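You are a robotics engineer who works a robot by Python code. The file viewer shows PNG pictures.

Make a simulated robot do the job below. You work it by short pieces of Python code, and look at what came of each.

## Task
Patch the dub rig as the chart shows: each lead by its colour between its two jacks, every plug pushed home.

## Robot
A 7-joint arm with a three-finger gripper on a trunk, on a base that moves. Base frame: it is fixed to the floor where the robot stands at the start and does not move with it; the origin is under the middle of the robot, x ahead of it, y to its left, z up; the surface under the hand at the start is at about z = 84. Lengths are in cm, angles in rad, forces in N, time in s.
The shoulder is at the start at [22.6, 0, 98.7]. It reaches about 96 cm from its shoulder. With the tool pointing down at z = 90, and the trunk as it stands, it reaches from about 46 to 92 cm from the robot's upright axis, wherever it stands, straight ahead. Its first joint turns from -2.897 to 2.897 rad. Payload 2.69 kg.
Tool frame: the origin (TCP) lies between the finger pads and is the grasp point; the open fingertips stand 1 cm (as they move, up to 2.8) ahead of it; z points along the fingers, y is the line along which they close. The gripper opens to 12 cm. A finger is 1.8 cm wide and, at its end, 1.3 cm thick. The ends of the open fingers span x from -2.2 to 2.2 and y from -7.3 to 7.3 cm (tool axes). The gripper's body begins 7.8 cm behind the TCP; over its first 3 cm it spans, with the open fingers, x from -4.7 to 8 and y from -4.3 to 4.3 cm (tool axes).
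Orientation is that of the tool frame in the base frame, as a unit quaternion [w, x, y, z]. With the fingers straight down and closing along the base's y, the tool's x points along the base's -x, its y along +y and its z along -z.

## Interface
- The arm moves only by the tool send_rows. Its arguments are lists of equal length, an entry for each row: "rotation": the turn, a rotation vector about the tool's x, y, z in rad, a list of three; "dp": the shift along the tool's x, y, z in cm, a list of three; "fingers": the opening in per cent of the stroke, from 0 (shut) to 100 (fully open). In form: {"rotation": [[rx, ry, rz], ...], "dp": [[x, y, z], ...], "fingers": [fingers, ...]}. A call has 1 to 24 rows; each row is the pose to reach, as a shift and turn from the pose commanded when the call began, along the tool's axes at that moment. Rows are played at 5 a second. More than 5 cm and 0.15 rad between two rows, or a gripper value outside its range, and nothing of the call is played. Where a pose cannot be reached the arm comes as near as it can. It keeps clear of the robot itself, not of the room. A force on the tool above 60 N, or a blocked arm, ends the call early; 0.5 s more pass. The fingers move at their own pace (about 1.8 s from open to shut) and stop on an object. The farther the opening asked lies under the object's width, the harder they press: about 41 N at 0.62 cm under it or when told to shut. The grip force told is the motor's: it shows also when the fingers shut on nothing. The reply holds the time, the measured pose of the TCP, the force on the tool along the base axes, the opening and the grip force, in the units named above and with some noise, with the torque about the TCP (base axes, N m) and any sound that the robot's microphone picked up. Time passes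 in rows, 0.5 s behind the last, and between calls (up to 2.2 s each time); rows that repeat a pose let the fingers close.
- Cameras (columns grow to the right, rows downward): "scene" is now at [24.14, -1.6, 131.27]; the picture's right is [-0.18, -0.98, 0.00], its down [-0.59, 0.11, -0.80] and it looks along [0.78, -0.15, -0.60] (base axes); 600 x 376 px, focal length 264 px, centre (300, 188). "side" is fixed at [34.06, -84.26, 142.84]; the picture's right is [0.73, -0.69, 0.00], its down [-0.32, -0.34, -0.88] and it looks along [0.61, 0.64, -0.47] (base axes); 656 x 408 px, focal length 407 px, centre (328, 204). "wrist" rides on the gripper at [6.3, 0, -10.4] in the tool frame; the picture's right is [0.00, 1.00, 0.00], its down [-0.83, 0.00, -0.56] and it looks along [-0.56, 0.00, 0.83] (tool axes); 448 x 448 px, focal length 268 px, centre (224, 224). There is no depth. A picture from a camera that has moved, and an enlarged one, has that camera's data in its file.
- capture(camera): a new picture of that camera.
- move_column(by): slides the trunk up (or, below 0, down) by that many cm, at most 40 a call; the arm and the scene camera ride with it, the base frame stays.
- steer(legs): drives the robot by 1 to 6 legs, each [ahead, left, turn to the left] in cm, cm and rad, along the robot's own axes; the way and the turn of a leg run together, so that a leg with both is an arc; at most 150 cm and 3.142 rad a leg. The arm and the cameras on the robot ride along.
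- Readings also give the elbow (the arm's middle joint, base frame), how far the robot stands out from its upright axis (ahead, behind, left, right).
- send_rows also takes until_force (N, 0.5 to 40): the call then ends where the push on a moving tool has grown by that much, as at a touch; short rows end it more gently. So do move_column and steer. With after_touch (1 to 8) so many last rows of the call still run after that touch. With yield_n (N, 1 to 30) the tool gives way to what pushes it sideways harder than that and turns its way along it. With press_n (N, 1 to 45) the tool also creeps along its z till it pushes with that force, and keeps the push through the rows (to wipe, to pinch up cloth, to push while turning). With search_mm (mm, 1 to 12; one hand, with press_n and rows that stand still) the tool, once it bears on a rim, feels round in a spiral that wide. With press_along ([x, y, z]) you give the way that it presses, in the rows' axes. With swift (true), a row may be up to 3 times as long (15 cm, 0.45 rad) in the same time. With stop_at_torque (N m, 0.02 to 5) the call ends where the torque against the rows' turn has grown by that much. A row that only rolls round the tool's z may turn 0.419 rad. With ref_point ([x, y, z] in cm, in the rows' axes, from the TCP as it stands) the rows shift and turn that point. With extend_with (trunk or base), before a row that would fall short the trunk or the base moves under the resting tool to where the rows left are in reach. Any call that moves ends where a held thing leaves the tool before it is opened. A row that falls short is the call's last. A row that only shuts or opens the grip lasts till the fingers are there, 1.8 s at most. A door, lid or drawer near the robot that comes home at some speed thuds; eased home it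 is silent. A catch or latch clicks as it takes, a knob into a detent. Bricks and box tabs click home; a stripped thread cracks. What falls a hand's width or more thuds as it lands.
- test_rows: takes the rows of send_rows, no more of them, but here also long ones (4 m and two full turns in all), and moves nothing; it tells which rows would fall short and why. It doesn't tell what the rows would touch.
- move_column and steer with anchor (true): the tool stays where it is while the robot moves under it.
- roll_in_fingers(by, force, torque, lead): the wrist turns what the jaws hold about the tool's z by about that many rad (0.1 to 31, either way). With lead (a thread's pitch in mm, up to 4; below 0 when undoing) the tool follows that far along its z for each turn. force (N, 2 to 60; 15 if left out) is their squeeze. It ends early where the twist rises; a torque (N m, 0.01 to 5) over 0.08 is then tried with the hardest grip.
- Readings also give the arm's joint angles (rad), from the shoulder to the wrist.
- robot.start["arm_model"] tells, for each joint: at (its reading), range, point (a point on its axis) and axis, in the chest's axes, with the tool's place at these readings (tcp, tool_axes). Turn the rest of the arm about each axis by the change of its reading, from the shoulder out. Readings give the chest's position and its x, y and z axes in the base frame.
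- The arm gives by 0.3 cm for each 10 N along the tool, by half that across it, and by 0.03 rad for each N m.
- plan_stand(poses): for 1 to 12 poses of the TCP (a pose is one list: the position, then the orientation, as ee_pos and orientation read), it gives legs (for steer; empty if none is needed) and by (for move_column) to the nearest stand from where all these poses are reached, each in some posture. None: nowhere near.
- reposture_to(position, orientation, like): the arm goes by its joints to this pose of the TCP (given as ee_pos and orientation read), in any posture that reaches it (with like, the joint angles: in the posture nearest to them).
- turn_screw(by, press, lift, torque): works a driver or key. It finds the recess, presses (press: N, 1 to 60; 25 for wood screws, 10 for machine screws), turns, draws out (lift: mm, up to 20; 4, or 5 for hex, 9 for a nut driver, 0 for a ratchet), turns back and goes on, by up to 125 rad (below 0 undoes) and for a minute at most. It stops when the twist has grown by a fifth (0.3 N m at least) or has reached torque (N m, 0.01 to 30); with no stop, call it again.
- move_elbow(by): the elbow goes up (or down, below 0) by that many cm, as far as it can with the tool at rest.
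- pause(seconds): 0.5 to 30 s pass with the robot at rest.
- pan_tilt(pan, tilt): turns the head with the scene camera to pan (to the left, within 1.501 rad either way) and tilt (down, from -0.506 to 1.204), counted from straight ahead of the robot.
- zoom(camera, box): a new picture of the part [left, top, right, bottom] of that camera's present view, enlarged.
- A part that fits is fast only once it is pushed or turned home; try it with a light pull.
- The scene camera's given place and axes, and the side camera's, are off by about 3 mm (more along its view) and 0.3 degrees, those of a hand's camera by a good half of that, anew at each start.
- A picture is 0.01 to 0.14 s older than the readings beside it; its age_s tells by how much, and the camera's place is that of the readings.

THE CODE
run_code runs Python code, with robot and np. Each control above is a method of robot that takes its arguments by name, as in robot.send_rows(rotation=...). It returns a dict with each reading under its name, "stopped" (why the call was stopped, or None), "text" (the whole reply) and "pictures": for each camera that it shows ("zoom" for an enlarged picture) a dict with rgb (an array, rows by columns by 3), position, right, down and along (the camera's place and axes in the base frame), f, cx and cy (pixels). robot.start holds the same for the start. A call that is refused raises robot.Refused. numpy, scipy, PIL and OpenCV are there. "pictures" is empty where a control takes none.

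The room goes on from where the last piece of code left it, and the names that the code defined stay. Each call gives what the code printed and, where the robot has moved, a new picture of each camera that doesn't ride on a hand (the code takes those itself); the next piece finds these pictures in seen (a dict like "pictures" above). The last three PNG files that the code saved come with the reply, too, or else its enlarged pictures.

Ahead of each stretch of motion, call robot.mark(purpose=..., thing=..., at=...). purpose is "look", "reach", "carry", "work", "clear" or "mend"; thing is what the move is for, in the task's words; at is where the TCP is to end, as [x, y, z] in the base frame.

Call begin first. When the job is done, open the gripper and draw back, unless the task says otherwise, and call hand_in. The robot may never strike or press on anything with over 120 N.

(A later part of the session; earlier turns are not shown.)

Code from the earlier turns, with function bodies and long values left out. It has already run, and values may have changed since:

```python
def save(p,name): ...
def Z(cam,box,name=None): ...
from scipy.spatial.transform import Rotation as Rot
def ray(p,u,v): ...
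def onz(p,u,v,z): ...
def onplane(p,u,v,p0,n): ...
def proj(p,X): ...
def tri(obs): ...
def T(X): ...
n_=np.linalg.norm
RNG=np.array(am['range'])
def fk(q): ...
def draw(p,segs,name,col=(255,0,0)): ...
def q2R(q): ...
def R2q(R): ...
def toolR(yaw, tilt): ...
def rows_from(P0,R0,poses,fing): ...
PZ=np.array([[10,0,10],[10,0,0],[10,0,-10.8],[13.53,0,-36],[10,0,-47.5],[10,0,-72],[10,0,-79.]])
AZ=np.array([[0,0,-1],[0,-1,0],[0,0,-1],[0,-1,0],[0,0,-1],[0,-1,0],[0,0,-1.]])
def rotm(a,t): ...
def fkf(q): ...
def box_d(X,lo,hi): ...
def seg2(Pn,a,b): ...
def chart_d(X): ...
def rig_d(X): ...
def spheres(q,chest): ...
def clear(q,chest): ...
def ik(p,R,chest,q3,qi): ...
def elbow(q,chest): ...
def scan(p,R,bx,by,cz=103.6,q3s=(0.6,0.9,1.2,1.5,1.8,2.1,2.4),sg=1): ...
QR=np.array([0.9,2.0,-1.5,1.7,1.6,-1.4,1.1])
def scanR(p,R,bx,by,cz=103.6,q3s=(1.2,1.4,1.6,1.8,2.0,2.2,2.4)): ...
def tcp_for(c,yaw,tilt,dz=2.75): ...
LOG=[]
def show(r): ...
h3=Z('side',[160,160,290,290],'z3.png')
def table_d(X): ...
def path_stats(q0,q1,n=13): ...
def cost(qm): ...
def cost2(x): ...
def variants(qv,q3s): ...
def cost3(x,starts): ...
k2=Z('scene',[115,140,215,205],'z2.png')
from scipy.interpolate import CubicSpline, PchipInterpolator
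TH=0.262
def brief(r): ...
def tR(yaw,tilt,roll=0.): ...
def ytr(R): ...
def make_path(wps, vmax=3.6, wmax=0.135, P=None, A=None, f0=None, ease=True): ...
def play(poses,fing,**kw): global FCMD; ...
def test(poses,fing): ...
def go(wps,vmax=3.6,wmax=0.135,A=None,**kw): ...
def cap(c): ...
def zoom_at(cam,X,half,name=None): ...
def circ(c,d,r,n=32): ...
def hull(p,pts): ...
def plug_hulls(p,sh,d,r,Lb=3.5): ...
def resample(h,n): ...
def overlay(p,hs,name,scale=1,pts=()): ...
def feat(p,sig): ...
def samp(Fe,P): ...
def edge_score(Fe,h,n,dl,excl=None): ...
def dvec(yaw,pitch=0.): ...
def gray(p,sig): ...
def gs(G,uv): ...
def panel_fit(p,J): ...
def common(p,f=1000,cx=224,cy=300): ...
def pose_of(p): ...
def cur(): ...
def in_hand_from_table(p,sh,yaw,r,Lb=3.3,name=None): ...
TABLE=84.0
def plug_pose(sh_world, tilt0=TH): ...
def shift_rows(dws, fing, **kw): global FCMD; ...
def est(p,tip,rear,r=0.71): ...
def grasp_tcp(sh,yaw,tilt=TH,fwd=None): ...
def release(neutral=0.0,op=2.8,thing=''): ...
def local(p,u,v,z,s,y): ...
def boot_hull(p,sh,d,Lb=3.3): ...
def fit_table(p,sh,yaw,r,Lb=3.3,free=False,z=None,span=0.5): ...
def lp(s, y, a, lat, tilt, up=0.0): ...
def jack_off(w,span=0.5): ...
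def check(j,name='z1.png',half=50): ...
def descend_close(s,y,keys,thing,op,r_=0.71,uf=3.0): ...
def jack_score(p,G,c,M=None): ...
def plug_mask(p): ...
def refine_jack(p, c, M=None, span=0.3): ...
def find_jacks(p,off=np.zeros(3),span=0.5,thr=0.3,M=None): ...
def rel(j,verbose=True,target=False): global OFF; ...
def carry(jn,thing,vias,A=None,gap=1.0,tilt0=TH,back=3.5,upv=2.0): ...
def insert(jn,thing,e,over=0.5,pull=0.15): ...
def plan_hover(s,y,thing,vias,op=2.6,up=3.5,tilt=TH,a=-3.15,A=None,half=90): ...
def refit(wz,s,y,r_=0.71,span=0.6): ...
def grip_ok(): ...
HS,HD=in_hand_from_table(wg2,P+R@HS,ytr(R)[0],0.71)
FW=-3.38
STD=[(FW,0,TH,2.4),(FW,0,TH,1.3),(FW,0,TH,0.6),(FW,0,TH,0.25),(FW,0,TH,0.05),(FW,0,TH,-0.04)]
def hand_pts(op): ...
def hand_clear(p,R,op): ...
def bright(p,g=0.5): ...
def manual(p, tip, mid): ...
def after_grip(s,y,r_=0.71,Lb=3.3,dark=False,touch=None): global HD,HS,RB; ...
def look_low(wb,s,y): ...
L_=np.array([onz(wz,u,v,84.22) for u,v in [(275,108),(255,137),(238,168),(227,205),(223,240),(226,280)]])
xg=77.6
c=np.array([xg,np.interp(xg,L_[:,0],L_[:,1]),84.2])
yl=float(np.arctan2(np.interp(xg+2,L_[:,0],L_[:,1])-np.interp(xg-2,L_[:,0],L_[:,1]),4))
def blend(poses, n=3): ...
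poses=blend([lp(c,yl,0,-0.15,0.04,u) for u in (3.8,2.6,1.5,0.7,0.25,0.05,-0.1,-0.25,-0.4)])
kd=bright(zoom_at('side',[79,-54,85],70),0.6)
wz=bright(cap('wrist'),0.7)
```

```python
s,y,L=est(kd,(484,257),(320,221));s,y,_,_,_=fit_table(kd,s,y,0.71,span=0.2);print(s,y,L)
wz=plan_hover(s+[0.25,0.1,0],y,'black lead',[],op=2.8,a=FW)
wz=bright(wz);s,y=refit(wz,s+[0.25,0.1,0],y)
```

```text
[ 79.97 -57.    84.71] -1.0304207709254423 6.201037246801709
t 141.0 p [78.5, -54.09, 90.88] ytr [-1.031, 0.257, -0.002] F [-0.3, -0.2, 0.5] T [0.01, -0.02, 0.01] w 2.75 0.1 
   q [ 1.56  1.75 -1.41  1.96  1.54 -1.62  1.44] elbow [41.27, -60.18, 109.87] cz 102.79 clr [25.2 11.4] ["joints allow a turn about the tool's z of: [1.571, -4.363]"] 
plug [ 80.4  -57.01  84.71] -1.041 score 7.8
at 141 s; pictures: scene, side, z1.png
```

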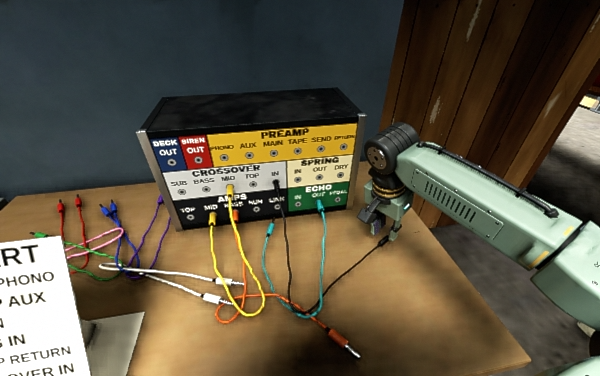

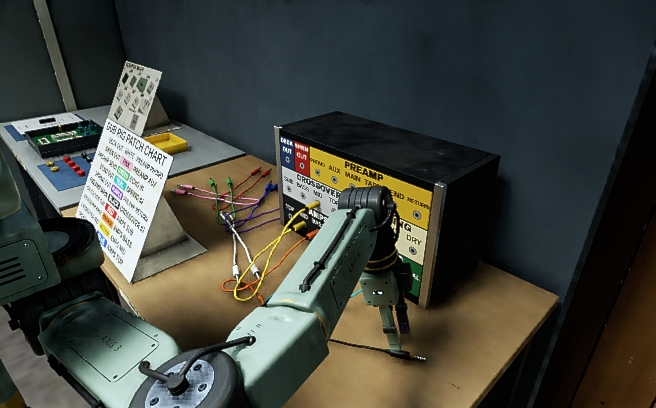

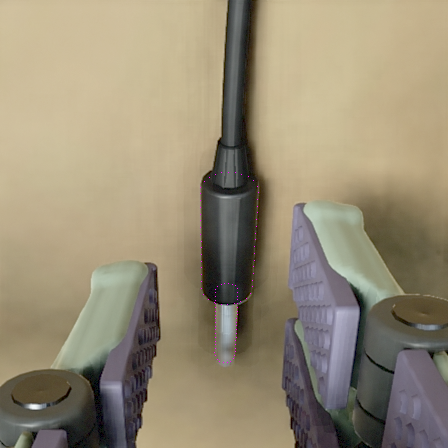

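```python
def descend_close(s,y,keys,thing,op,uf=3.0,dark=False,fw0=3.38):
    poses=blend([lp(s,y,*k) for k in keys],2);t=test(poses,[op/12*100]*len(poses))
    if 'every row' not in t: print(t);return None
    robot.mark(purpose='reach',thing=thing,at=poses[-1][0].tolist())
    r=play(poses,[op/12*100]*len(poses),until_force=uf)
    wb=zoom_at('wrist',s-dvec(y)*1.0,80);wb=bright(wb) if dark else wb
    s,y,fw,la=look_low(wb,s,y);P,R=pose_of(wb);t0=ytr(R)[1];up=P[2]-(TABLE+2.2*np.sin(t0)+2.8*np.cos(t0))
    if abs(fw-fw0)>0.6 or abs(la)>0.55 or up>0.3 or LASTSC<5.5: print('NOT THERE');return None
    d=np.zeros(3);f=dvec(y)
    if fw<fw0-0.12 or fw>fw0+0.2: d+=f*(fw-fw0)
    if up>0.1: d[2]=-(up-0.03)
    if n_(d)>0: d+=np.array([-f[1],f[0],0])*la
    r=shift_rows([d]*3,[op/12*100-3,0,0]) if n_(d)>0 else shift_rows([d]*2,[0,0])
    return after_grip(s,y,dark=dark)
def look_low(wb,s,y):
    global LASTSC
    P,R=pose_of(wb);t0=ytr(R)[1];zc=TABLE+2.2*np.sin(t0)+2.8*np.cos(t0)
    zz=max(zc,(P[2]+LOG[-1]['ee_pos'][2])/2);wb['position']=np.array(wb['position'])+[0,0,zz-P[2]];P,R=pose_of(wb)
    s,y,_,_,sc=fit_table(wb,s,y,0.71,span=0.5);f=dvec(y);fw=(s-P)@f;la=(s-P)@np.array([-f[1],f[0],0])+0.08;LASTSC=sc
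    print('forward',round(fw,2),'left',round(la,2),'dyaw',round(y-ytr(R)[0],3),'up',round(zz-zc,2),'score',round(sc,1));overlay(wb,plug_hulls(wb,s,f,0.71,3.3),'z3.png',1);return s,y,fw,la
def grip_ok(): 
    w_=LOG[-1]['width'];ok=abs(w_-2*RB)<0.15 and abs(HD[1])<0.08 and -3.0<HS[0]<-2.3
    if not ok: print('GRIP ODD',w_)
    return ok
wg=descend_close(s+dvec(y)*0.1,y,STD,'black lead',2.8,dark=True)
if wg is not None and grip_ok():
    P,R=cur();a=ytr(R)
    e=carry('PREAMP MAIN','black lead',[(P+[0,0.8,4.5],(a[0]+0.03,TH,0),0),([79,-42,103],(-0.5,TH,0),0)],upv=0.3)
```

```text
t 143.0 p [78.82, -54.16, 87.3] ytr [-1.038, 0.263, 0.005] F [0.0, 0.7, 0.1] T [0.03, -0.01, 0.02] w 2.75 0.0 
   q [ 1.56  1.71 -1.47  1.97  1.48 -1.57  1.46] elbow [41.14, -60.53, 108.12] cz 102.78 clr [25.2 11.2] ["joints allow a turn about the tool's z of: [1.571, -4.363]"] 
forward 3.13 left 0.21 dyaw -0.048 up 0.01 score 6.7
t 144.2 p [78.81, -53.8, 87.33] ytr [-1.045, 0.263, 0.006] F [0.2, 0.4, -0.3] T [0.05, -0.01, -0.01] w 1.41 40.7 
   q [ 1.55  1.71 -1.47  1.98  1.48 -1.58  1.48] elbow [41.5, -60.65, 108.31] cz 102.77 clr [25.2 11. ] ['mean force: [-0.26, 0.08, 0.41]', "joints allow a turn about the tool's z of: [1.571, -4.363]"] 
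HS [-2.58 -0.09  3.35] HD [-0.966, -0.008, 0.26] P [ 78.94 -53.78  87.28] forward 3.36
t 147.3 p [85.56, -30.02, 107.45] ytr [0.006, 0.267, 0.003] F [-0.6, 0.6, -0.7] T [-0.01, -0.01, 0.02] w 1.41 39.9 
   q [ 1.11  1.93 -1.11  1.8   1.85 -1.72  0.8 ] elbow [55.06, -53.22, 116.67] cz 102.81 clr [25.2 11.1] ["joints allow a turn about the tool's z of: [1.745, -3.84]"] 
jacks 12 T res [0.08 0.03 0.08 0.05 0.03 0.07 0.08 0.09 0.   0.06 0.12 0.02] off [ 0.11  0.13 -0.12] shoulder-jack [-4.03 -0.01  0.02] dir [1.0, 0.002, 0.002]
at 147 s; pictures: scene, side, z3.png, z2.png, z1.png
```

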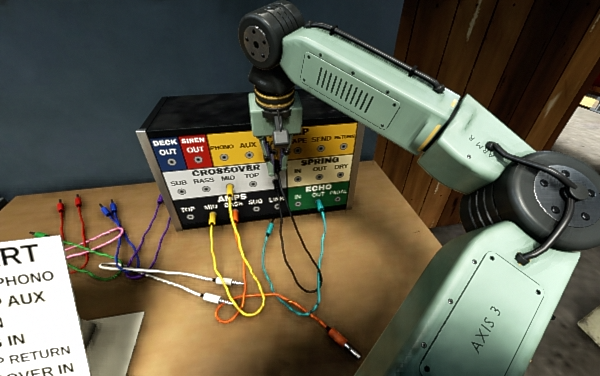

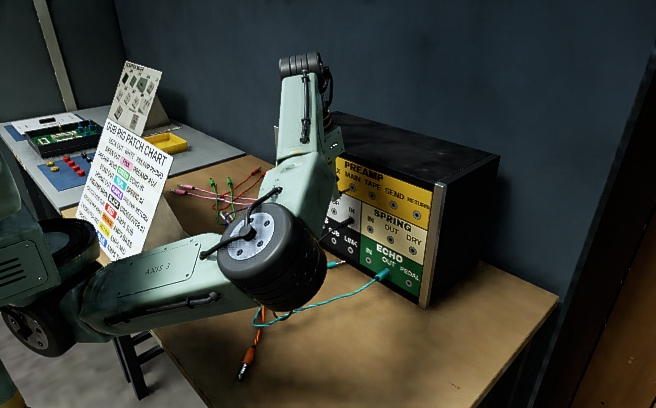

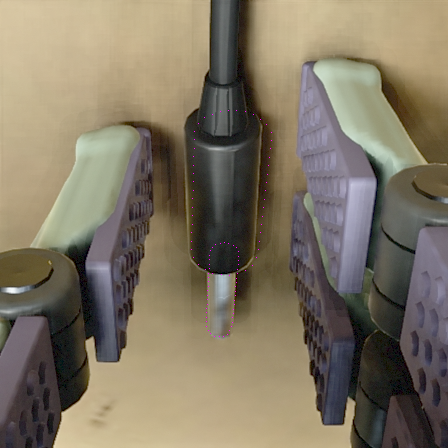

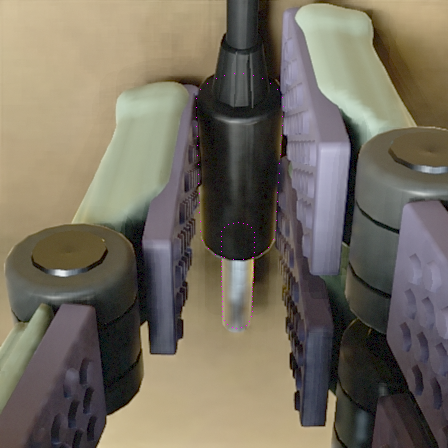

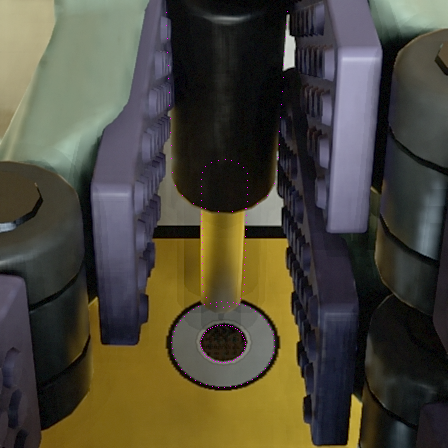

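```python
ok=insert('PREAMP MAIN','black lead',e)
lz=bright(zoom_at('scene',[92,12,85],80),0.7);save(lz,'z2.png')
ld=bright(zoom_at('side',[90,15,85],62),0.7);save(ld,'z3.png')
```

```text
t 149.2 p [88.39, -30.01, 107.45] ytr [0.008, 0.261, 0.001] F [-6.6, 2.4, 1.9] T [0.06, 0.07, 0.12] w 1.41 40.7 
   q [ 1.05  1.93 -1.15  1.7   1.82 -1.72  0.75] elbow [57.13, -52.11, 116.84] cz 102.82 clr [25.2  9.2] ["joints allow a turn about the tool's z of: [2.269, -3.665]"] 
jacks 12  res [0.05 0.01 0.02 0.05 0.02 0.01 0.03 0.05 0.05 0.   0.04 0.07] off [ 0.17  0.05 -0.13] shoulder-jack [-1.23  0.    0.04] dir [1.0, 0.004, -0.002]
t 150.9 p [89.54, -30.03, 107.51] ytr [0.008, 0.249, 0.003] F [-16.5, 1.2, -1.4] T [0.06, 0.34, 0.12] w 1.41 40.6 
   q [ 1.01  1.93 -1.17  1.64  1.81 -1.74  0.73] elbow [57.75, -51.55, 116.77] cz 102.68 clr [25.3  8.4] ["joints allow a turn about the tool's z of: [2.269, -3.665]", 'heard: snap'] 
jacks 11  res [0.06 0.04 0.01 0.01 0.07 0.02 0.02 0.04 0.01 0.04 0.08] off [ 0.13 -0.01 -0.04] shoulder-jack [-0.06 -0.01  0.06] dir [1.0, 0.004, -0.015]
t 151.8 p [89.49, -29.98, 107.36] ytr [0.008, 0.267, 0.003] F [5.9, 2.4, -0.4] T [0.05, -0.06, 0.14] w 1.41 40.3 
   q [ 1.03  1.94 -1.17  1.67  1.81 -1.71  0.74] elbow [57.46, -51.69, 116.86] cz 102.74 clr [25.1  8.6] ['mean force: [4.17, 2.01, -0.06]', "joints allow a turn about the tool's z of: [2.269, -3.665]"] 
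jacks 11  res [0.05 0.04 0.02 0.01 0.08 0.02 0.02 0.04 0.02 0.04 0.09] off [0.07 0.23 0.16] shoulder-jack [-0.09 -0.03  0.04] dir [1.0, 0.005, 0.006]
HOLDS
at 152 s; pictures: scene, side, z1.png, z2.png, z3.png
```

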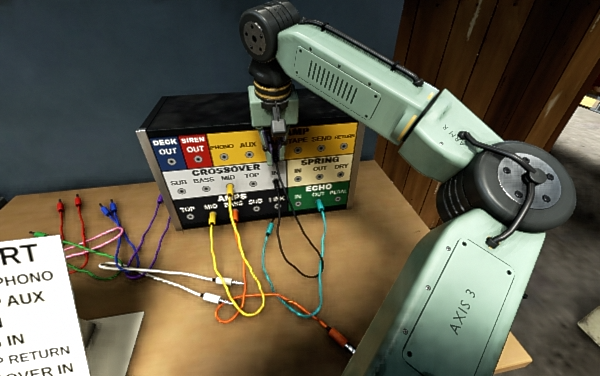

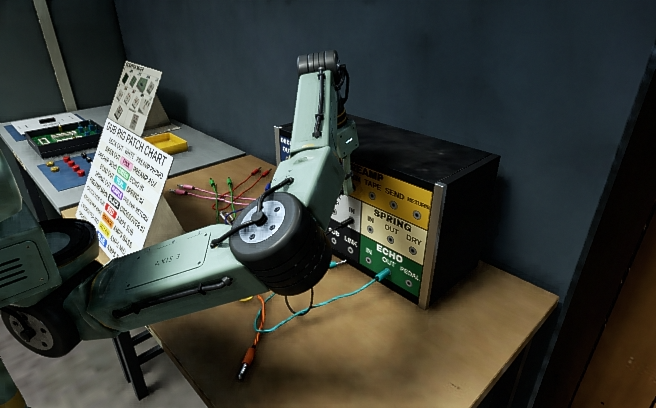

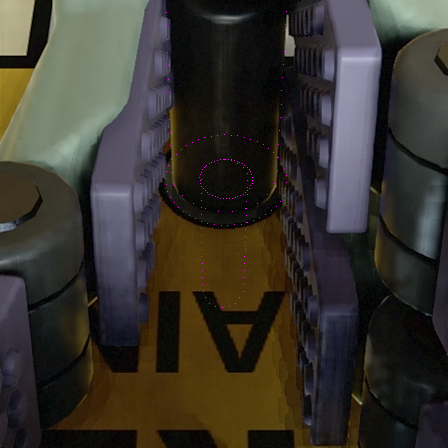

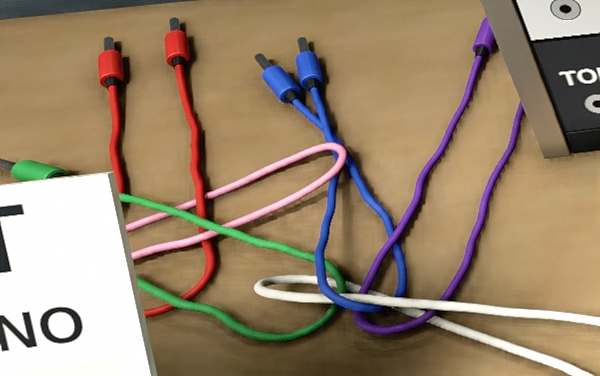

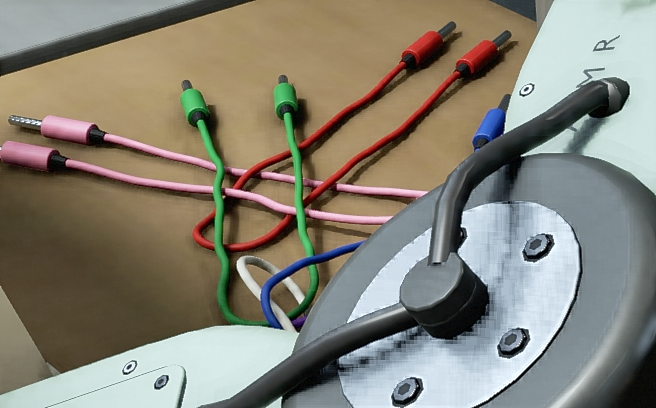

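```python
od=bright(zoom_at('side',[55,-39,85],60),0.7);save(od,'z1.png')
os_=bright(zoom_at('scene',[62,-28,85],110),0.8);save(os_,'z2.png')
```

```text
at 152 s; pictures: z1.png, z2.png
```

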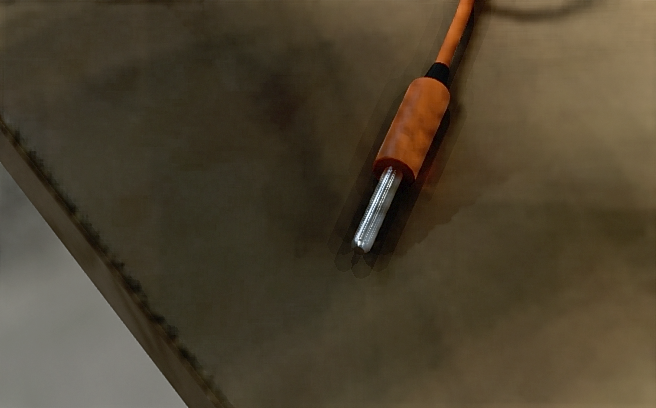

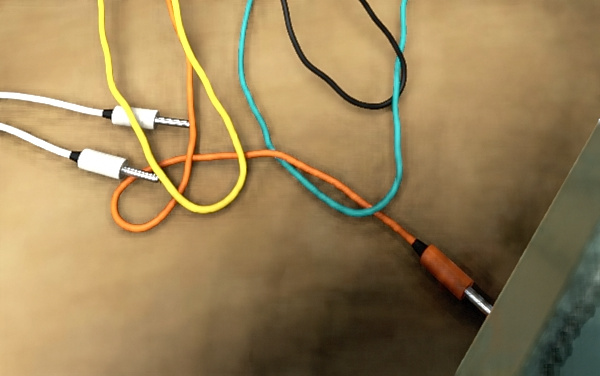

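```python
s,y,L=est(od,(360,250),(432,88));so,yo,_,_,_=fit_table(od,s,y,0.71,span=0.2);so=so+[0.3,0.1,0];print(so,yo,L)
def scanP(p,R,bx,by,cz=103.0,q3s=(1.2,1.4,1.6,1.8,2.0,2.2,2.4),zmin=104,q7=1.1):
    chest=np.array([bx+12.7,by,cz]);qi=QR.copy();qi[6]=q7
    for q3 in q3s:
        q,e=ik(np.array(p,float),R,chest,-q3,qi)
        if e<0.1:
            qi=q;el=elbow(q,chest)
            if el[2]>zmin: print('   ',q,'elbow',el,'clear',np.array(clear(q,chest)))
print(LOG[-1]['chest position'],LOG[-1]['robot x, y, heading'])
for bx,by in [(14.5,-12),(14.5,-5),(8,-12),(8,-25)]:
    print(bx,by);scanP(*lp(so,yo,FW,0,TH),bx,by,q7=2.8)
```

```text
[ 58.12 -38.31  84.71] -2.512687187110245 6.454029730771665
[27.56, -25.07, 102.74] [14.89, -25.14, 0.01]
14.5 -12
    [ 1.79  1.67 -1.4   2.29  1.73 -1.89  3.03] elbow [ 32.99 -47.68 107.21] clear [17.45 20.58]
    [ 1.82  2.13 -1.6   2.29  1.93 -1.45  2.91] elbow [ 33.09 -42.53 121.97] clear [17.45 20.8 ]
14.5 -5
    [ 1.85  1.62 -1.4   2.15  1.62 -1.93  2.81] elbow [ 30.79 -40.51 105.47] clear [15.34 21.01]
    [ 1.87  2.   -1.6   2.15  1.82 -1.56  2.75] elbow [ 30.8  -37.37 117.81] clear [15.34 21.13]
8 -12
    [ 1.59  1.62 -1.4   2.12  1.67 -1.95  3.04] elbow [ 33.37 -48.01 105.23] clear [22.77 20.55]
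    [ 1.62  1.98 -1.6   2.12  1.86 -1.6   2.97] elbow [ 32.61 -45.24 117.13] clear [22.77 20.69]
8 -25
    [ 1.36  1.66 -1.4   2.27  1.83 -1.89  3.45] elbow [ 41.44 -59.32 106.91] clear [25.4  19.91]
    [ 1.4   2.11 -1.6   2.27  2.02 -1.47  3.3 ] elbow [ 39.52 -54.91 121.33] clear [25.14 20.12]
at 152 s; pictures: none, as the robot has not moved
```

```python
LEFT={}
for nm,p_,tip,rear in [('redL',lz,(109,38),(113,80)),('redR',lz,(175,19),(178,60)),('blueL',lz,(260,55),(288,93)),('blueR',lz,(302,39),(314,80)),('purple',k2,(385,58),(368,106)),
                       ('redL2',ld,(453,24),(411,60)),('redR2',ld,(509,33),(465,68)),('greenL',ld,(186,81),(200,116)),('greenR',ld,(283,76),(287,108)),('pinkF',ld,(10,120),(88,135))]:
    s,y,L=est(p_,tip,rear);s,y,_,_,sc=fit_table(p_,s,y,0.71,span=0.3);LEFT[nm]=(s,y);print(nm,s,round(y,2),round(L,1),round(sc,1))
s,y,L=est(h3,(152,95),(203,103));print('pinkN',s,y,L);LEFT['pinkN']=(s,y)
print('purple2',[onz(k2,u,v,84.25) for u,v in [(428,132),(415,190),(385,240)]],'rig corner',onz(k2,451,209,84))
def best_clear(p,R,bx,by,cz=103.5,q7=0.5):
    chest=np.array([bx+12.7,by,cz]);qi=QR.copy();qi[6]=q7;out=[]
    for q3 in np.arange(1.3,2.51,0.15):
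        q,e=ik(np.array(p,float),R,chest,-q3,qi)
        if e<0.1: qi=q;out.append((round(min(clear(q,chest)),1),round(elbow(q,chest)[2])))
    return out
for bx,by in [(16,-5),(20,-8),(24,-8),(24,-12),(20,-3)]:
    print(bx,by)
    for nm in ('redR','blueR','greenR','pinkF'): print('   ',nm,best_clear(*lp(*LEFT[nm],FW,0,TH),bx,by))
```

```text
redL [109.76  32.1   84.71] 0.48 6.4 7.8
redR [111.54  28.19  84.71] 0.46 6.4 7.8
blueL [105.42  18.83  84.71] 0.66 6.5 8.5
blueR [106.88  16.92  84.71] 0.45 6.2 8.3
purple [109.12   3.51  84.71] -0.01 6.6 8.1
redL2 [108.72  31.27  84.71] 0.48 6.5 8.0
redR2 [110.47  27.41  84.71] 0.45 6.3 8.0
greenL [91.89 34.09 84.71] 1.21 5.8 8.5
greenR [96.68 30.71 84.71] 1.08 5.1 7.7
pinkF [83.25 36.65 84.71] 2.02 6.0 8.0
pinkN [79.72 34.98 84.71] 2.0746924837315053 6.141742049369771
purple2 [array([102.31,  -0.62,  84.25]), array([95.45, -0.89, 84.25]), array([90.31, -0.03, 84.25])] rig corner [93.32 -3.22 84.  ]
16 -5
    redR [(-4.5, 105), (-4.3, 106), (-4.2, 107), (-4.4, 108), (-4.5, 109), (-4.3, 110), (-4.5, 111), (-4.0, 112), (-3.1, 113)]
    blueR [(0.9, 102), (0.7, 105), (0.8, 109), (1.2, 112), (1.9, 115), (2.8, 117), (4.1, 120), (5.2, 121)]
    greenR [(2.6, 102), (3.3, 105), (3.7, 109), (3.8, 113), (3.6, 116), (3.8, 119), (4.5, 121)]
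    pinkF [(0.6, 101), (1.2, 105), (1.6, 110), (1.5, 113), (1.7, 117), (2.8, 120)]
20 -8
    redR [(-0.4, 104), (0.1, 106), (0.2, 108), (0.1, 109), (-0.4, 111), (-1.0, 113), (-1.7, 114), (-1.9, 115), (-1.6, 116)]
    blueR [(-1.4, 102), (-1.7, 105), (-1.5, 109), (-1.0, 113), (-0.1, 117), (1.4, 119), (2.9, 122)]
    greenR [(3.0, 101), (2.9, 105), (3.3, 110), (4.2, 114), (4.9, 117), (4.7, 120)]
    pinkF [(2.3, 101), (2.9, 105), (3.0, 110), (2.8, 114), (2.6, 118), (3.0, 121)]
24 -8
    redR [(1.3, 103), (1.0, 106), (0.9, 108), (1.3, 111), (1.6, 113), (1.0, 116), (0.4, 117), (0.0, 119), (-0.1, 120)]
    blueR [(-3.0, 101), (-3.3, 106), (-3.2, 110), (-2.5, 115), (-0.8, 119), (1.2, 122)]
    greenR [(0.1, 101), (0.0, 106), (0.5, 111), (1.8, 115), (4.6, 119)]
    pinkF [(2.4, 101), (2.9, 106), (3.1, 111), (3.0, 115), (2.5, 120)]
24 -12
    redR [(1.7, 103), (1.3, 106), (1.3, 108), (1.6, 110), (2.2, 112), (2.8, 114), (1.9, 116), (1.2, 117), (0.7, 118)]
    blueR [(-3.5, 101), (-3.5, 105), (-3.5, 110), (-3.0, 114), (-1.6, 118), (0.3, 121)]
    greenR [(-0.0, 101), (-0.2, 105), (0.2, 110), (1.2, 114), (3.5, 118), (6.1, 121)]
    pinkF [(3.7, 101), (3.4, 105), (3.8, 110), (4.8, 114), (4.4, 118), (4.1, 121)]
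20 -3
    redR [(-1.9, 103), (-1.7, 106), (-1.7, 108), (-1.6, 110), (-2.1, 113), (-2.4, 115), (-2.1, 116), (-1.1, 118), (-0.0, 119)]
    blueR [(-0.8, 101), (-1.0, 105), (-0.7, 110), (-0.1, 114), (0.9, 117), (2.4, 120)]
    greenR [(1.5, 101), (2.4, 106), (3.0, 110), (3.2, 115), (3.1, 119), (3.5, 122)]
    pinkF [(-0.4, 101), (0.6, 106), (0.9, 111), (1.0, 115), (1.3, 119)]
at 152 s; pictures: none, as the robot has not moved
```

```python
release(0.15,2.8,'black lead');P,R=cur()
robot.mark(purpose='reach',thing='orange lead',at=lp(so,yo,FW,0,TH)[0].tolist())
r=go([(P+[-1.8,0,2.5],(0,TH,0),2.8),(P+[-10,-1.5,3.0],(-0.35,TH,0),2.8),([68,-35,101],(-1.3,0.2,0),2.8)])
r=brief(robot.steer(legs=[[0.3,19.5,0]],anchor=True));print(r['robot x, y, heading'])
od=bright(zoom_at('side',[57,-38,85],60),0.7);save(od,'z1.png')
os_=bright(zoom_at('scene',[60,-36,85],70),0.8);save(os_,'z2.png')
```

```text
t 152.5 p [89.34, -30.11, 107.47] ytr [0.009, 0.269, 0.005] F [0.5, 0.5, -0.2] T [0.01, -0.01, -0.01] w 2.78 0.1 
   q [ 1.03  1.93 -1.16  1.67  1.81 -1.71  0.74] elbow [57.38, -51.79, 116.77] cz 102.57 clr [25.3  8.6] ["joints allow a turn about the tool's z of: [2.269, -3.665]"] 
t 155.6 p [68.32, -34.83, 101.08] ytr [-1.309, 0.202, -0.007] F [-0.9, -0.5, 0.2] T [0.03, -0.03, 0.0] w 2.78 0.1 
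   q [ 1.47  1.95 -1.04  2.26  2.04 -1.83  2.22] elbow [44.31, -57.51, 117.66] cz 102.6 clr [25.3 21. ] ["joints allow a turn about the tool's z of: [0.0, -5.236]"] 
t 160.1 p [68.2, -35.01, 101.0] ytr [-1.303, 0.202, -0.004] F [0.1, 1.1, -0.9] T [0.02, 0.02, 0.0] w 2.78 0.1 
   q [ 1.74  1.76 -1.09  2.03  1.76 -1.93  1.64] elbow [34.9, -40.77, 111.06] cz 102.6 clr [15.  21.2]  
[14.71, -6.12, 0.003]
at 160 s; pictures: scene, side, z1.png, z2.png
```

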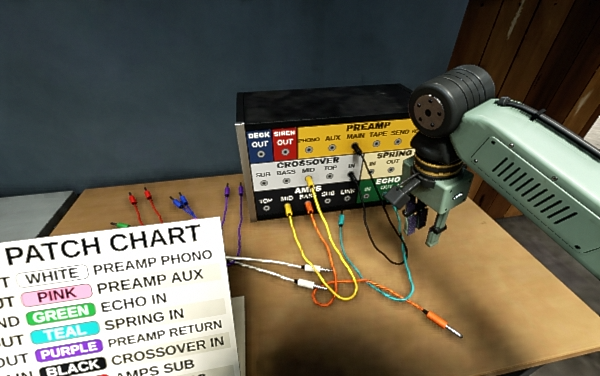

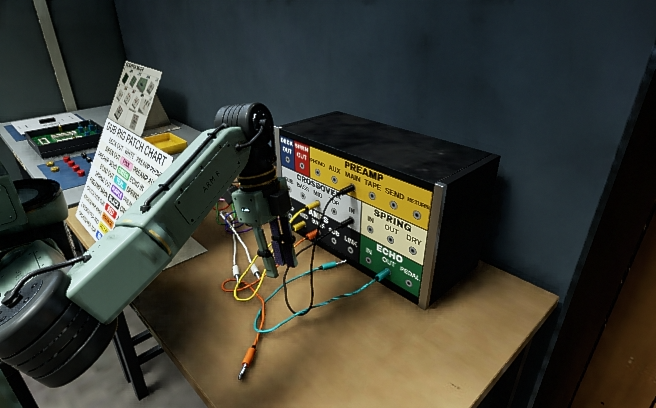

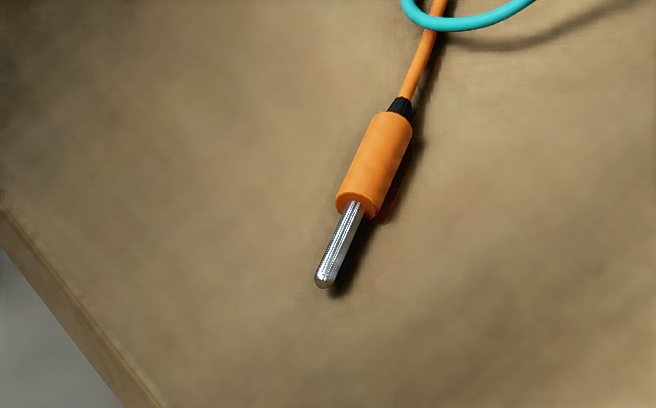

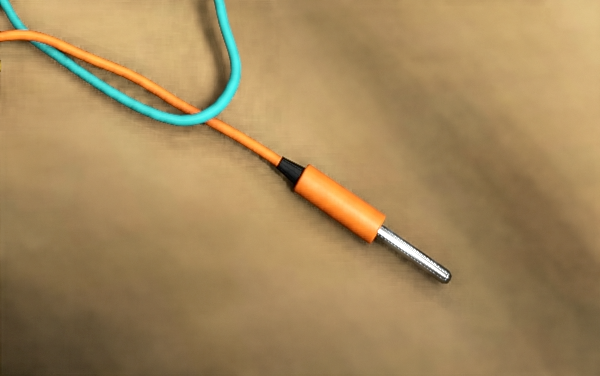

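```python
s,y,L=est(od,(321,284),(394,122));so,yo,_,_,_=fit_table(od,s,y,0.71,span=0.2);so=so+[0.3,0.1,0];print(so,yo,L)
wz=plan_hover(so,yo,'orange lead',[],op=2.8,a=FW)
if wz is not None: s,y=refit(wz,so,yo)
```

```text
[ 58.05 -38.35  84.71] -2.5183810366919546 6.461437287868655
t 162.9 p [60.74, -36.51, 90.73] ytr [-2.523, 0.26, -0.003] F [-0.2, -0.6, 0.0] T [0.02, 0.02, -0.01] w 2.78 0.1 
   q [ 1.9   1.92 -1.44  2.14  1.84 -1.74  2.77] elbow [29.74, -38.59, 114.98] cz 102.61 clr [15.  21.5] ["joints allow a turn about the tool's z of: [0.175, -5.76]"] 
plug [ 57.55 -38.4   84.71] -2.519 score 9.7
at 163 s; pictures: scene, side, z1.png
```

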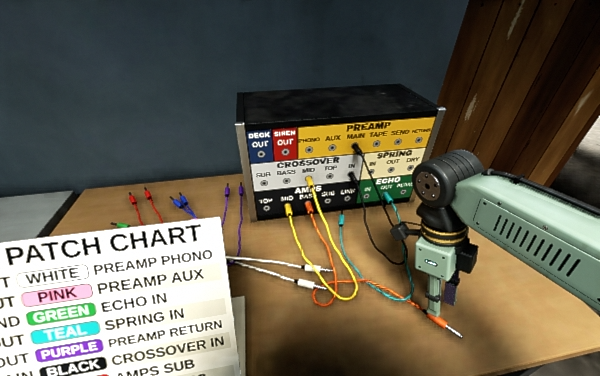

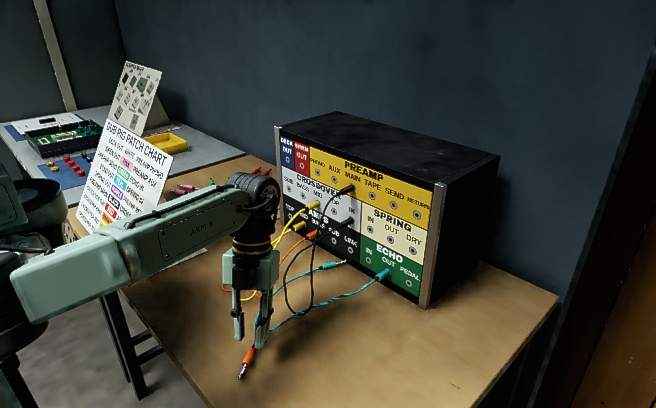

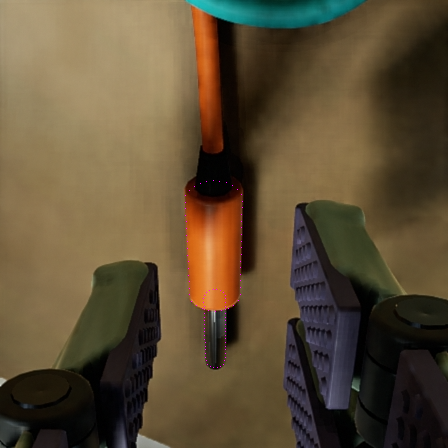

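```python
def arm_sim(poses,dq3=0.0):
    # rough forecast: follow the poses by least joint motion from the present posture
    q=np.array(LOG[-1]['joint angles'],float);c=np.array(LOG[-1]['chest position'],float);P,R=cur();c=P-fkf(q)[0];out=[]
    for p,Rr in poses:
        for it in range(12):
            pp,RR,F=fkf(q);e=np.r_[p-pp-c,30*Rot.from_matrix(Rr@RR.T).as_rotvec()]
            if n_(e)<0.02: break
            Jm=np.zeros((6,7))
            for i in range(7):
                ax=F[i][0]@AZ[i];o=F[i][0]@PZ[i]+F[i][1];Jm[:3,i]=np.cross(ax,pp-o);Jm[3:,i]=30*ax
            q=np.clip(q+Jm.T@np.linalg.solve(Jm@Jm.T+np.eye(6)*1.0,e),RNG[:,0],RNG[:,1])
        out.append((*clear(q,c),elbow(q,c)[2]))
    return np.array(out),q
def go(wps,vmax=3.6,wmax=0.135,A=None,dry=False,minc=2.0,**kw):
    P,R=cur();a=ytr(R)
    if A is not None: a[0]+=2*np.pi*np.round((A-a[0])/(2*np.pi))
    poses,fing=make_path(wps,vmax,wmax,P,a);t=test(poses,fing)
    hc=np.array([hand_clear(p,Rr,max(f*0.12,1.4)) for (p,Rr),f in zip(poses,fing)]);ac,q=arm_sim(poses)
    print('rows',len(poses),'hand rig/chart',hc.min(0),'arm chart/rig',ac[:,:2].min(0).round(1),'elbow z end',ac[-1,2].round(1))
    if 'every row' not in t: print('TEST',t);return None
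    if hc[1:,0].min()<0.3 or hc[:,1].min()<2.5 or ac[:,0].min()<minc or ac[:,1].min()<min(minc,1.5): print('TOO CLOSE',ac.round(1).tolist());return None
    if dry: return None
    return play(poses,fing,**kw)
wg=descend_close(s,y,STD,'orange lead',2.8)
if wg is not None and grip_ok():
    P,R=cur();a=ytr(R)
    e=carry('CROSSOVER BASS','orange lead',[(P+[0,0.8,4.5],(a[0]+0.1,TH,0),0),([62,-27,97],(-1.5,TH,0),0),([70,-16,101],(-0.5,TH,0),0)],upv=1.0,back=4.5)
```

```text
t 165.1 p [60.37, -36.42, 87.43] ytr [-2.52, 0.255, 0.0] F [0.1, -0.6, 2.4] T [0.0, -0.05, 0.01] w 2.78 0.1 
   q [ 1.91  1.88 -1.51  2.18  1.77 -1.68  2.79] elbow [29.69, -39.15, 113.84] cz 102.64 clr [15.  21.9] ["joints allow a turn about the tool's z of: [0.175, -5.76]"] 
forward 3.43 left -0.09 dyaw 0.001 up 0.11 score 9.7
t 166.1 p [60.25, -36.3, 87.23] ytr [-2.52, 0.256, 0.002] F [-0.6, -0.6, 0.7] T [0.0, 0.0, 0.0] w 1.43 40.8 
   q [ 1.91  1.88 -1.51  2.19  1.77 -1.68  2.79] elbow [29.68, -39.02, 113.54] cz 102.63 clr [15.  22.1] ['mean force: [0.31, -0.44, 0.95]', "joints allow a turn about the tool's z of: [0.175, -5.76]"] 
HS [-2.63 -0.06  3.33] HD [-0.967, -0.003, 0.253] P [ 60.35 -36.35  87.27] forward 3.38
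rows 24 hand rig/chart [3.9 7.9] arm chart/rig [9.4 6.8] elbow z end 111.0
t 171.3 p [85.7, -13.33, 99.14] ytr [-0.002, 0.257, -0.004] F [0.5, 0.0, 0.9] T [-0.03, -0.01, -0.01] w 1.43 40.9 
   q [ 1.17  1.77 -1.19  1.92  1.71 -1.68  0.8 ] elbow [54.43, -36.66, 111.09] cz 102.47 clr [14.5  6.7] ["joints allow a turn about the tool's z of: [2.269, -3.665]"] 
jacks 5 T res [0.01 0.03 0.03 0.04 0.01] off [-0.04  0.03 -0.08] shoulder-jack [-3.78 -0.11 -0.05] dir [1.0, 0.0, -0.001]
at 171 s; pictures: scene, side, z3.png, z2.png, z1.png
```

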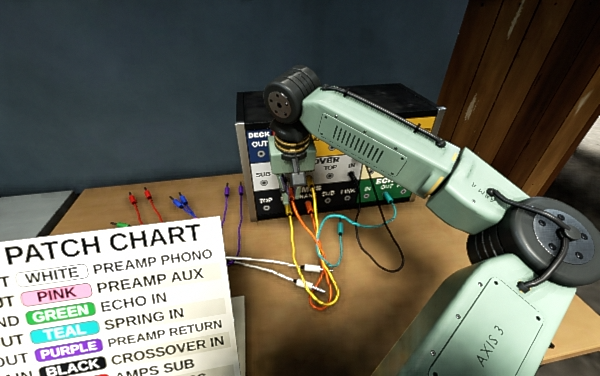

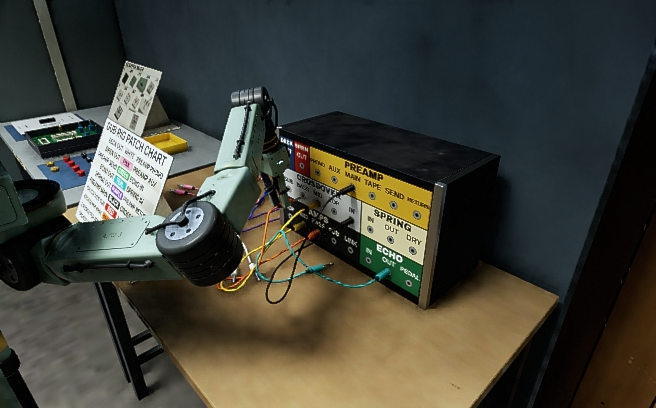

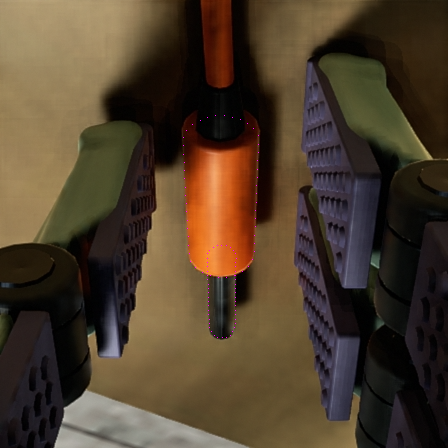

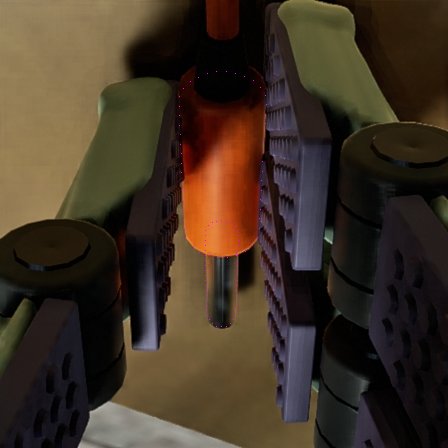

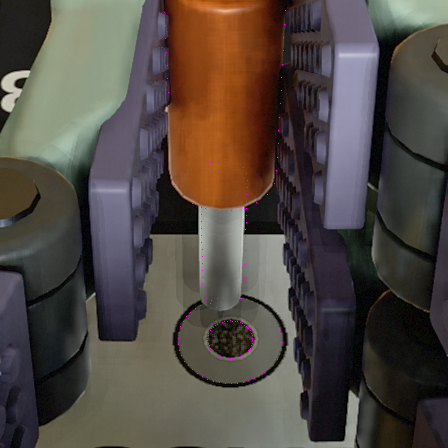

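```python
ok=insert('CROSSOVER BASS','orange lead',e)
fz=bright(zoom_at('scene',[78,-25,88],85),0.8);save(fz,'z2.png')
fd=bright(zoom_at('side',[78,-24,89],100),0.7);save(fd,'z3.png')
```

```text
t 173.1 p [88.22, -13.08, 99.09] ytr [-0.002, 0.257, -0.004] F [-3.8, -2.3, 1.8] T [-0.05, -0.05, -0.04] w 1.43 41.5 
   q [ 1.11  1.77 -1.22  1.84  1.68 -1.68  0.77] elbow [56.48, -35.59, 111.2] cz 102.48 clr [14.8  4.2] ["joints allow a turn about the tool's z of: [2.269, -3.665]"] 
jacks 4  res [0.02 0.03 0.02 0.03] off [0.08 0.02 0.04] shoulder-jack [-1.27  0.04  0.04] dir [1.0, 0.0, 0.001]
t 175.2 p [89.58, -13.2, 99.25] ytr [0.001, 0.247, -0.006] F [-12.1, -2.5, 1.0] T [-0.03, 0.2, -0.01] w 1.43 40.7 
   q [ 1.08  1.77 -1.23  1.78  1.67 -1.68  0.75] elbow [57.28, -34.75, 110.87] cz 102.52 clr [15.   2.9] ["joints allow a turn about the tool's z of: [2.269, -3.665]", 'heard: snap'] 
jacks 5  res [0.05 0.01 0.02 0.03 0.04] off [ 0.11  0.06 -0.07] shoulder-jack [0.07 0.03 0.05] dir [1.0, 0.002, -0.009]
t 176.1 p [89.57, -13.21, 99.22] ytr [-0.003, 0.261, -0.006] F [4.2, -1.2, 1.4] T [-0.03, -0.13, 0.02] w 1.43 41.1 
   q [ 1.09  1.78 -1.23  1.8   1.67 -1.66  0.76] elbow [56.88, -35.16, 111.16] cz 102.52 clr [14.9  3.1] ['mean force: [4.29, -1.36, 1.16]', "joints allow a turn about the tool's z of: [2.269, -3.665]"] 
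jacks 5  res [0.05 0.01 0.03 0.04 0.04] off [0.04 0.04 0.01] shoulder-jack [0.05 0.04 0.03] dir [1.0, 0.0, 0.007]
HOLDS
at 176 s; pictures: scene, side, z1.png, z2.png, z3.png
```

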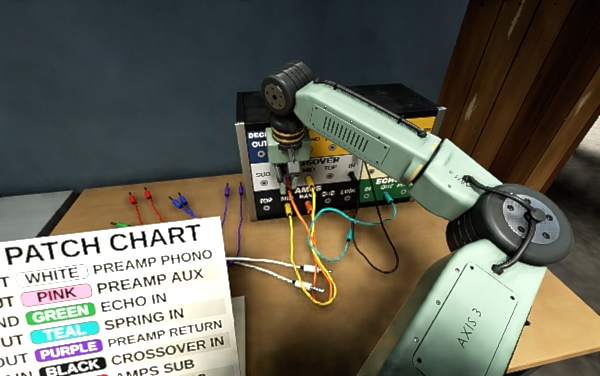

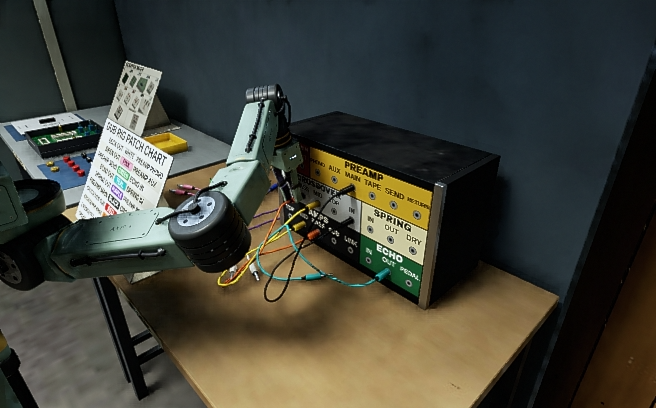

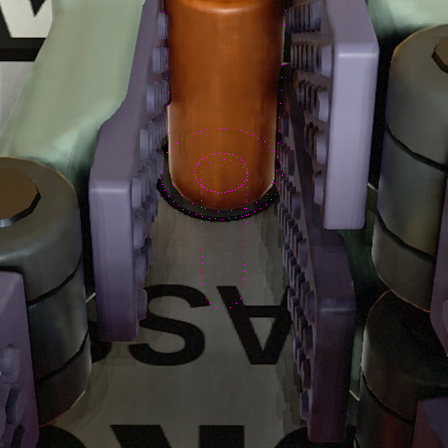

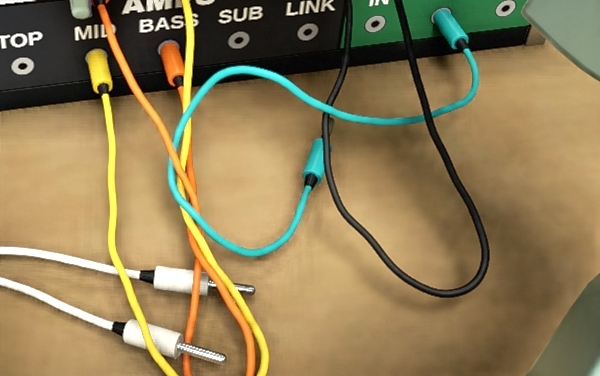

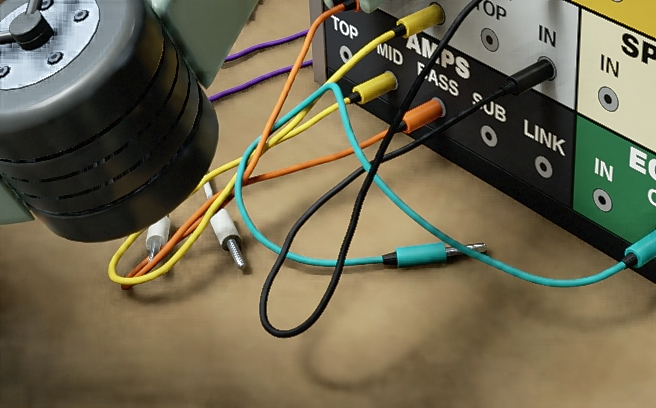

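```python
def poly(pts,n=200):
    pts=np.array(pts,float);s=np.r_[0,np.cumsum(n_(np.diff(pts,axis=0),axis=1))];return CubicSpline(s,pts)(np.linspace(0,s[-1],n))
def curve3(pa,A,pb,B,win=0.25):
    Bp=poly(B);out=[];A=np.array(A,float);sa=np.r_[0,np.cumsum(n_(np.diff(A,axis=0),axis=1))];sa/=sa[-1]
    for a,t in zip(A,sa):
        c=[(tri([(pa,*a),(pb,*b)]),abs(i/199-t)) for i,b in enumerate(Bp) if abs(i/199-t)<win]
        (X,e),_=min(c,key=lambda x:x[0][1][0]+0.5*x[1]);out.append(np.r_[X,e[0]])
    return np.array(out)
print(curve3(fz,[(467,50),(476,75),(468,100),(440,115),(400,121),(360,118),(325,108),(290,88),(260,73),(235,72),(200,95),(180,130),(173,175),(195,215),(225,243),(255,253),(285,237),(307,190)],
       fd,[(628,265),(600,278),(570,283),(540,281),(500,268),(450,243),(410,210),(375,170),(350,125),(335,88),(300,110),(265,135),(243,165),(240,200),(252,232),(285,255),(330,263),(385,260)]))
print(curve3(fz,[(400,0),(412,60),(425,110),(450,160),(475,210),(485,255),(470,283),(440,293),(400,278),(370,238),(340,205),(327,160),(330,110),(345,60),(349,10)],
       fd,[(478,0),(440,45),(410,100),(380,150),(357,215),(340,275),(315,318),(285,334),(264,315),(270,280),(295,228),(335,192),(385,158),(450,120),(505,88)]))
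```

```text
[[ 88.46 -41.81  88.48   0.11]
 [ 86.03 -41.36  88.32   0.04]
 [ 83.45 -39.46  88.39   0.02]
 [ 82.57 -36.92  88.2    0.  ]
 [ 84.47 -35.07  86.06   0.01]
 [ 79.09 -28.88  92.71   0.01]
 [ 79.24 -26.44  93.84   0.01]
 [ 79.91 -24.19  95.31   0.02]
 [ 80.54 -22.34  96.32   0.01]
 [ 81.58 -21.09  95.49   0.16]
 [ 83.45 -19.35  92.26   0.02]
 [ 80.69 -17.37  92.16   0.05]
 [ 78.23 -16.43  90.73   0.02]
 [ 75.68 -17.32  89.62   0.04]
 [ 74.3  -18.94  88.34   0.  ]
 [ 76.28 -21.74  84.13   0.02]
 [ 76.8  -23.93  84.67   0.01]
 [ 80.59 -26.76  84.45   0.05]]
[[ 80.7  -30.86 100.77   0.  ]
 [ 78.   -30.96  98.17   0.05]
 [ 75.89 -31.28  95.99   0.03]
 [ 73.72 -32.34  93.75   0.03]
 [ 71.55 -33.37  91.59   0.01]
 [ 69.55 -33.43  89.83   0.04]
 [ 68.74 -32.36  88.57   0.  ]
 [ 69.17 -30.93  87.35   0.01]
 [ 71.62 -29.71  85.77   0.02]
 [ 71.85 -27.15  89.99   0.02]
 [ 74.13 -26.03  90.51   0.05]
 [ 77.   -26.08  91.49   0.02]
 [ 79.79 -27.08  92.98   0.05]
 [ 82.36 -28.79  94.81   0.03]
 [ 85.88 -30.17  96.19   0.05]]
at 176 s; pictures: none, as the robot has not moved
```

```python
release(0.15,2.8,'orange lead');P,R=cur()
pl,Rl=lp([88.2,-37.3],0,0,0,TH,0.2)
robot.mark(purpose='mend',thing='teal lead',at=pl.tolist())
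r=go([(P+[-1.8,0,3.5],(0,TH,0),2.8),([85.5,-19,109.5],(0,TH,0),1.5),([85.5,-31,111],(0,TH,0),0.3),([86.8,-37.5,105],(0,TH,0),0.3),([87.8,-37.4,95],(0,TH,0),0.3),(pl+[0,0,3.5],(0,TH,0),0.3)])
wz=bright(cap('wrist'),0.7);save(wz,'z1.png')
fz=bright(zoom_at('scene',[80,-30,88],75),0.8);save(fz,'z2.png')
```

```text
t 176.7 p [89.45, -13.19, 99.12] ytr [-0.001, 0.257, -0.004] F [-0.4, 0.1, -0.2] T [0.03, 0.04, -0.01] w 2.79 0.0 
   q [ 1.09  1.78 -1.23  1.8   1.68 -1.66  0.75] elbow [56.69, -35.01, 111.37] cz 102.52 clr [14.9  3.1] ["joints allow a turn about the tool's z of: [2.269, -3.665]"] 
rows 16 hand rig/chart [ 0.8 14.1] arm chart/rig [15.  4.] elbow z end 103.1
t 180.4 p [88.45, -37.31, 91.09] ytr [-0.004, 0.263, -0.001] F [-0.4, -0.2, 0.4] T [-0.03, -0.01, -0.01] w 0.36 0.0 
   q [ 1.4   1.6  -1.32  1.57  1.55 -1.56  0.19] elbow [47.4, -40.52, 104.8] cz 102.86 clr [15.  4.] ["joints allow a turn about the tool's z of: [2.793, -3.142]"]
at 180 s; pictures: scene, side, z1.png, z2.png
```

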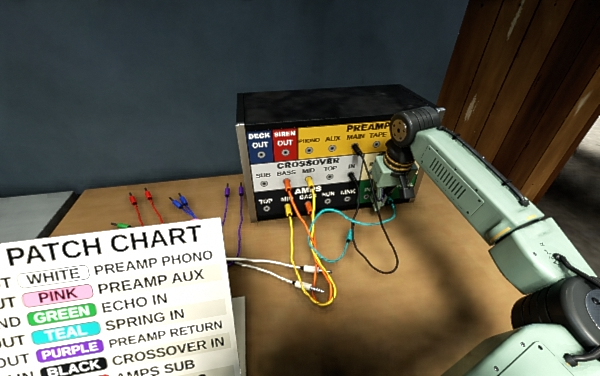

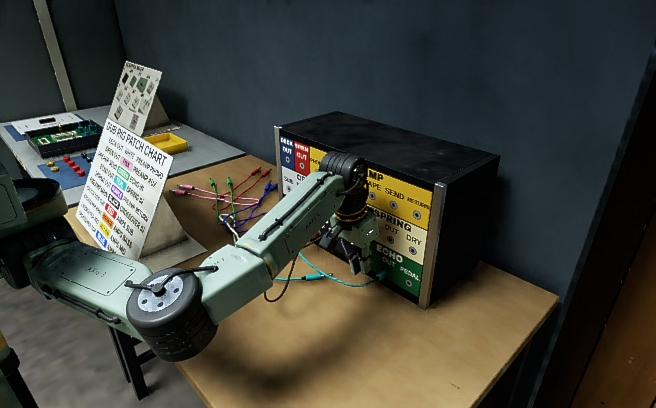

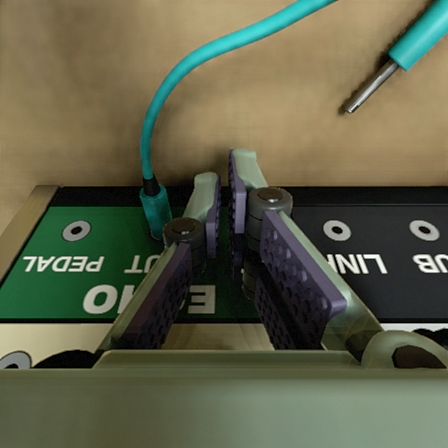

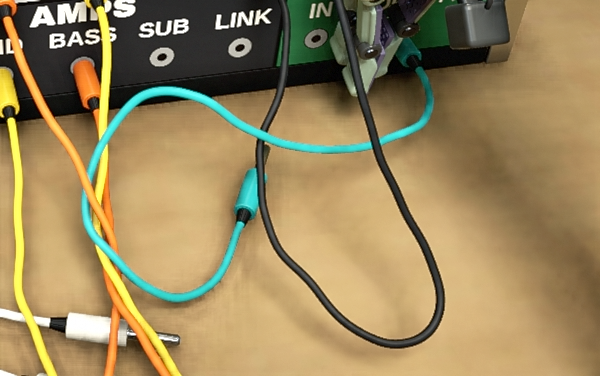

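```python
def wp(x,y,yaw,tilt,up,op):
    p,_=lp([x,y],yaw,0,0,tilt,up);return (p,(yaw,tilt,0),op)
robot.mark(purpose='mend',thing='teal lead',at=[70,-50,87.2])
r=go([wp(87.6,-37.4,0,TH,0.6,0.3),wp(84,-37.8,0,0.2,0.3,0.3),wp(78,-42,0.1,0.1,0.3,0.3),wp(69,-50,0.2,0.05,0.3,0.3)],vmax=2.0,until_force=6)
fz=bright(zoom_at('scene',[76,-34,88],110),0.8);save(fz,'z2.png')
```

```text
rows 16 hand rig/chart [ 1.2 33.6] arm chart/rig [14.8  3.9] elbow z end 103.6
t 190.5 p [71.21, -47.42, 87.29] ytr [0.176, 0.049, 0.01] F [2.2, 1.6, -0.1] T [-0.04, 0.04, 0.03] w 0.36 0.1 
   q [ 1.74  1.55 -1.36  1.66  1.59 -1.74 -0.24] elbow [35.4, -41.78, 103.28] cz 103.32 clr [15.3 17.5] ["joints allow a turn about the tool's z of: [3.316, -2.618]", "stopped in row 14: the force on the tool changed by as much as was asked; the commanded pose now lies on the row's line, as far along as the tool got"] STOP:stopped in row 14: the force on the tool changed by as much as was asked; the commanded pose now lies on the row's line, as far along as the tool got
at 191 s; pictures: scene, side, z2.png
```

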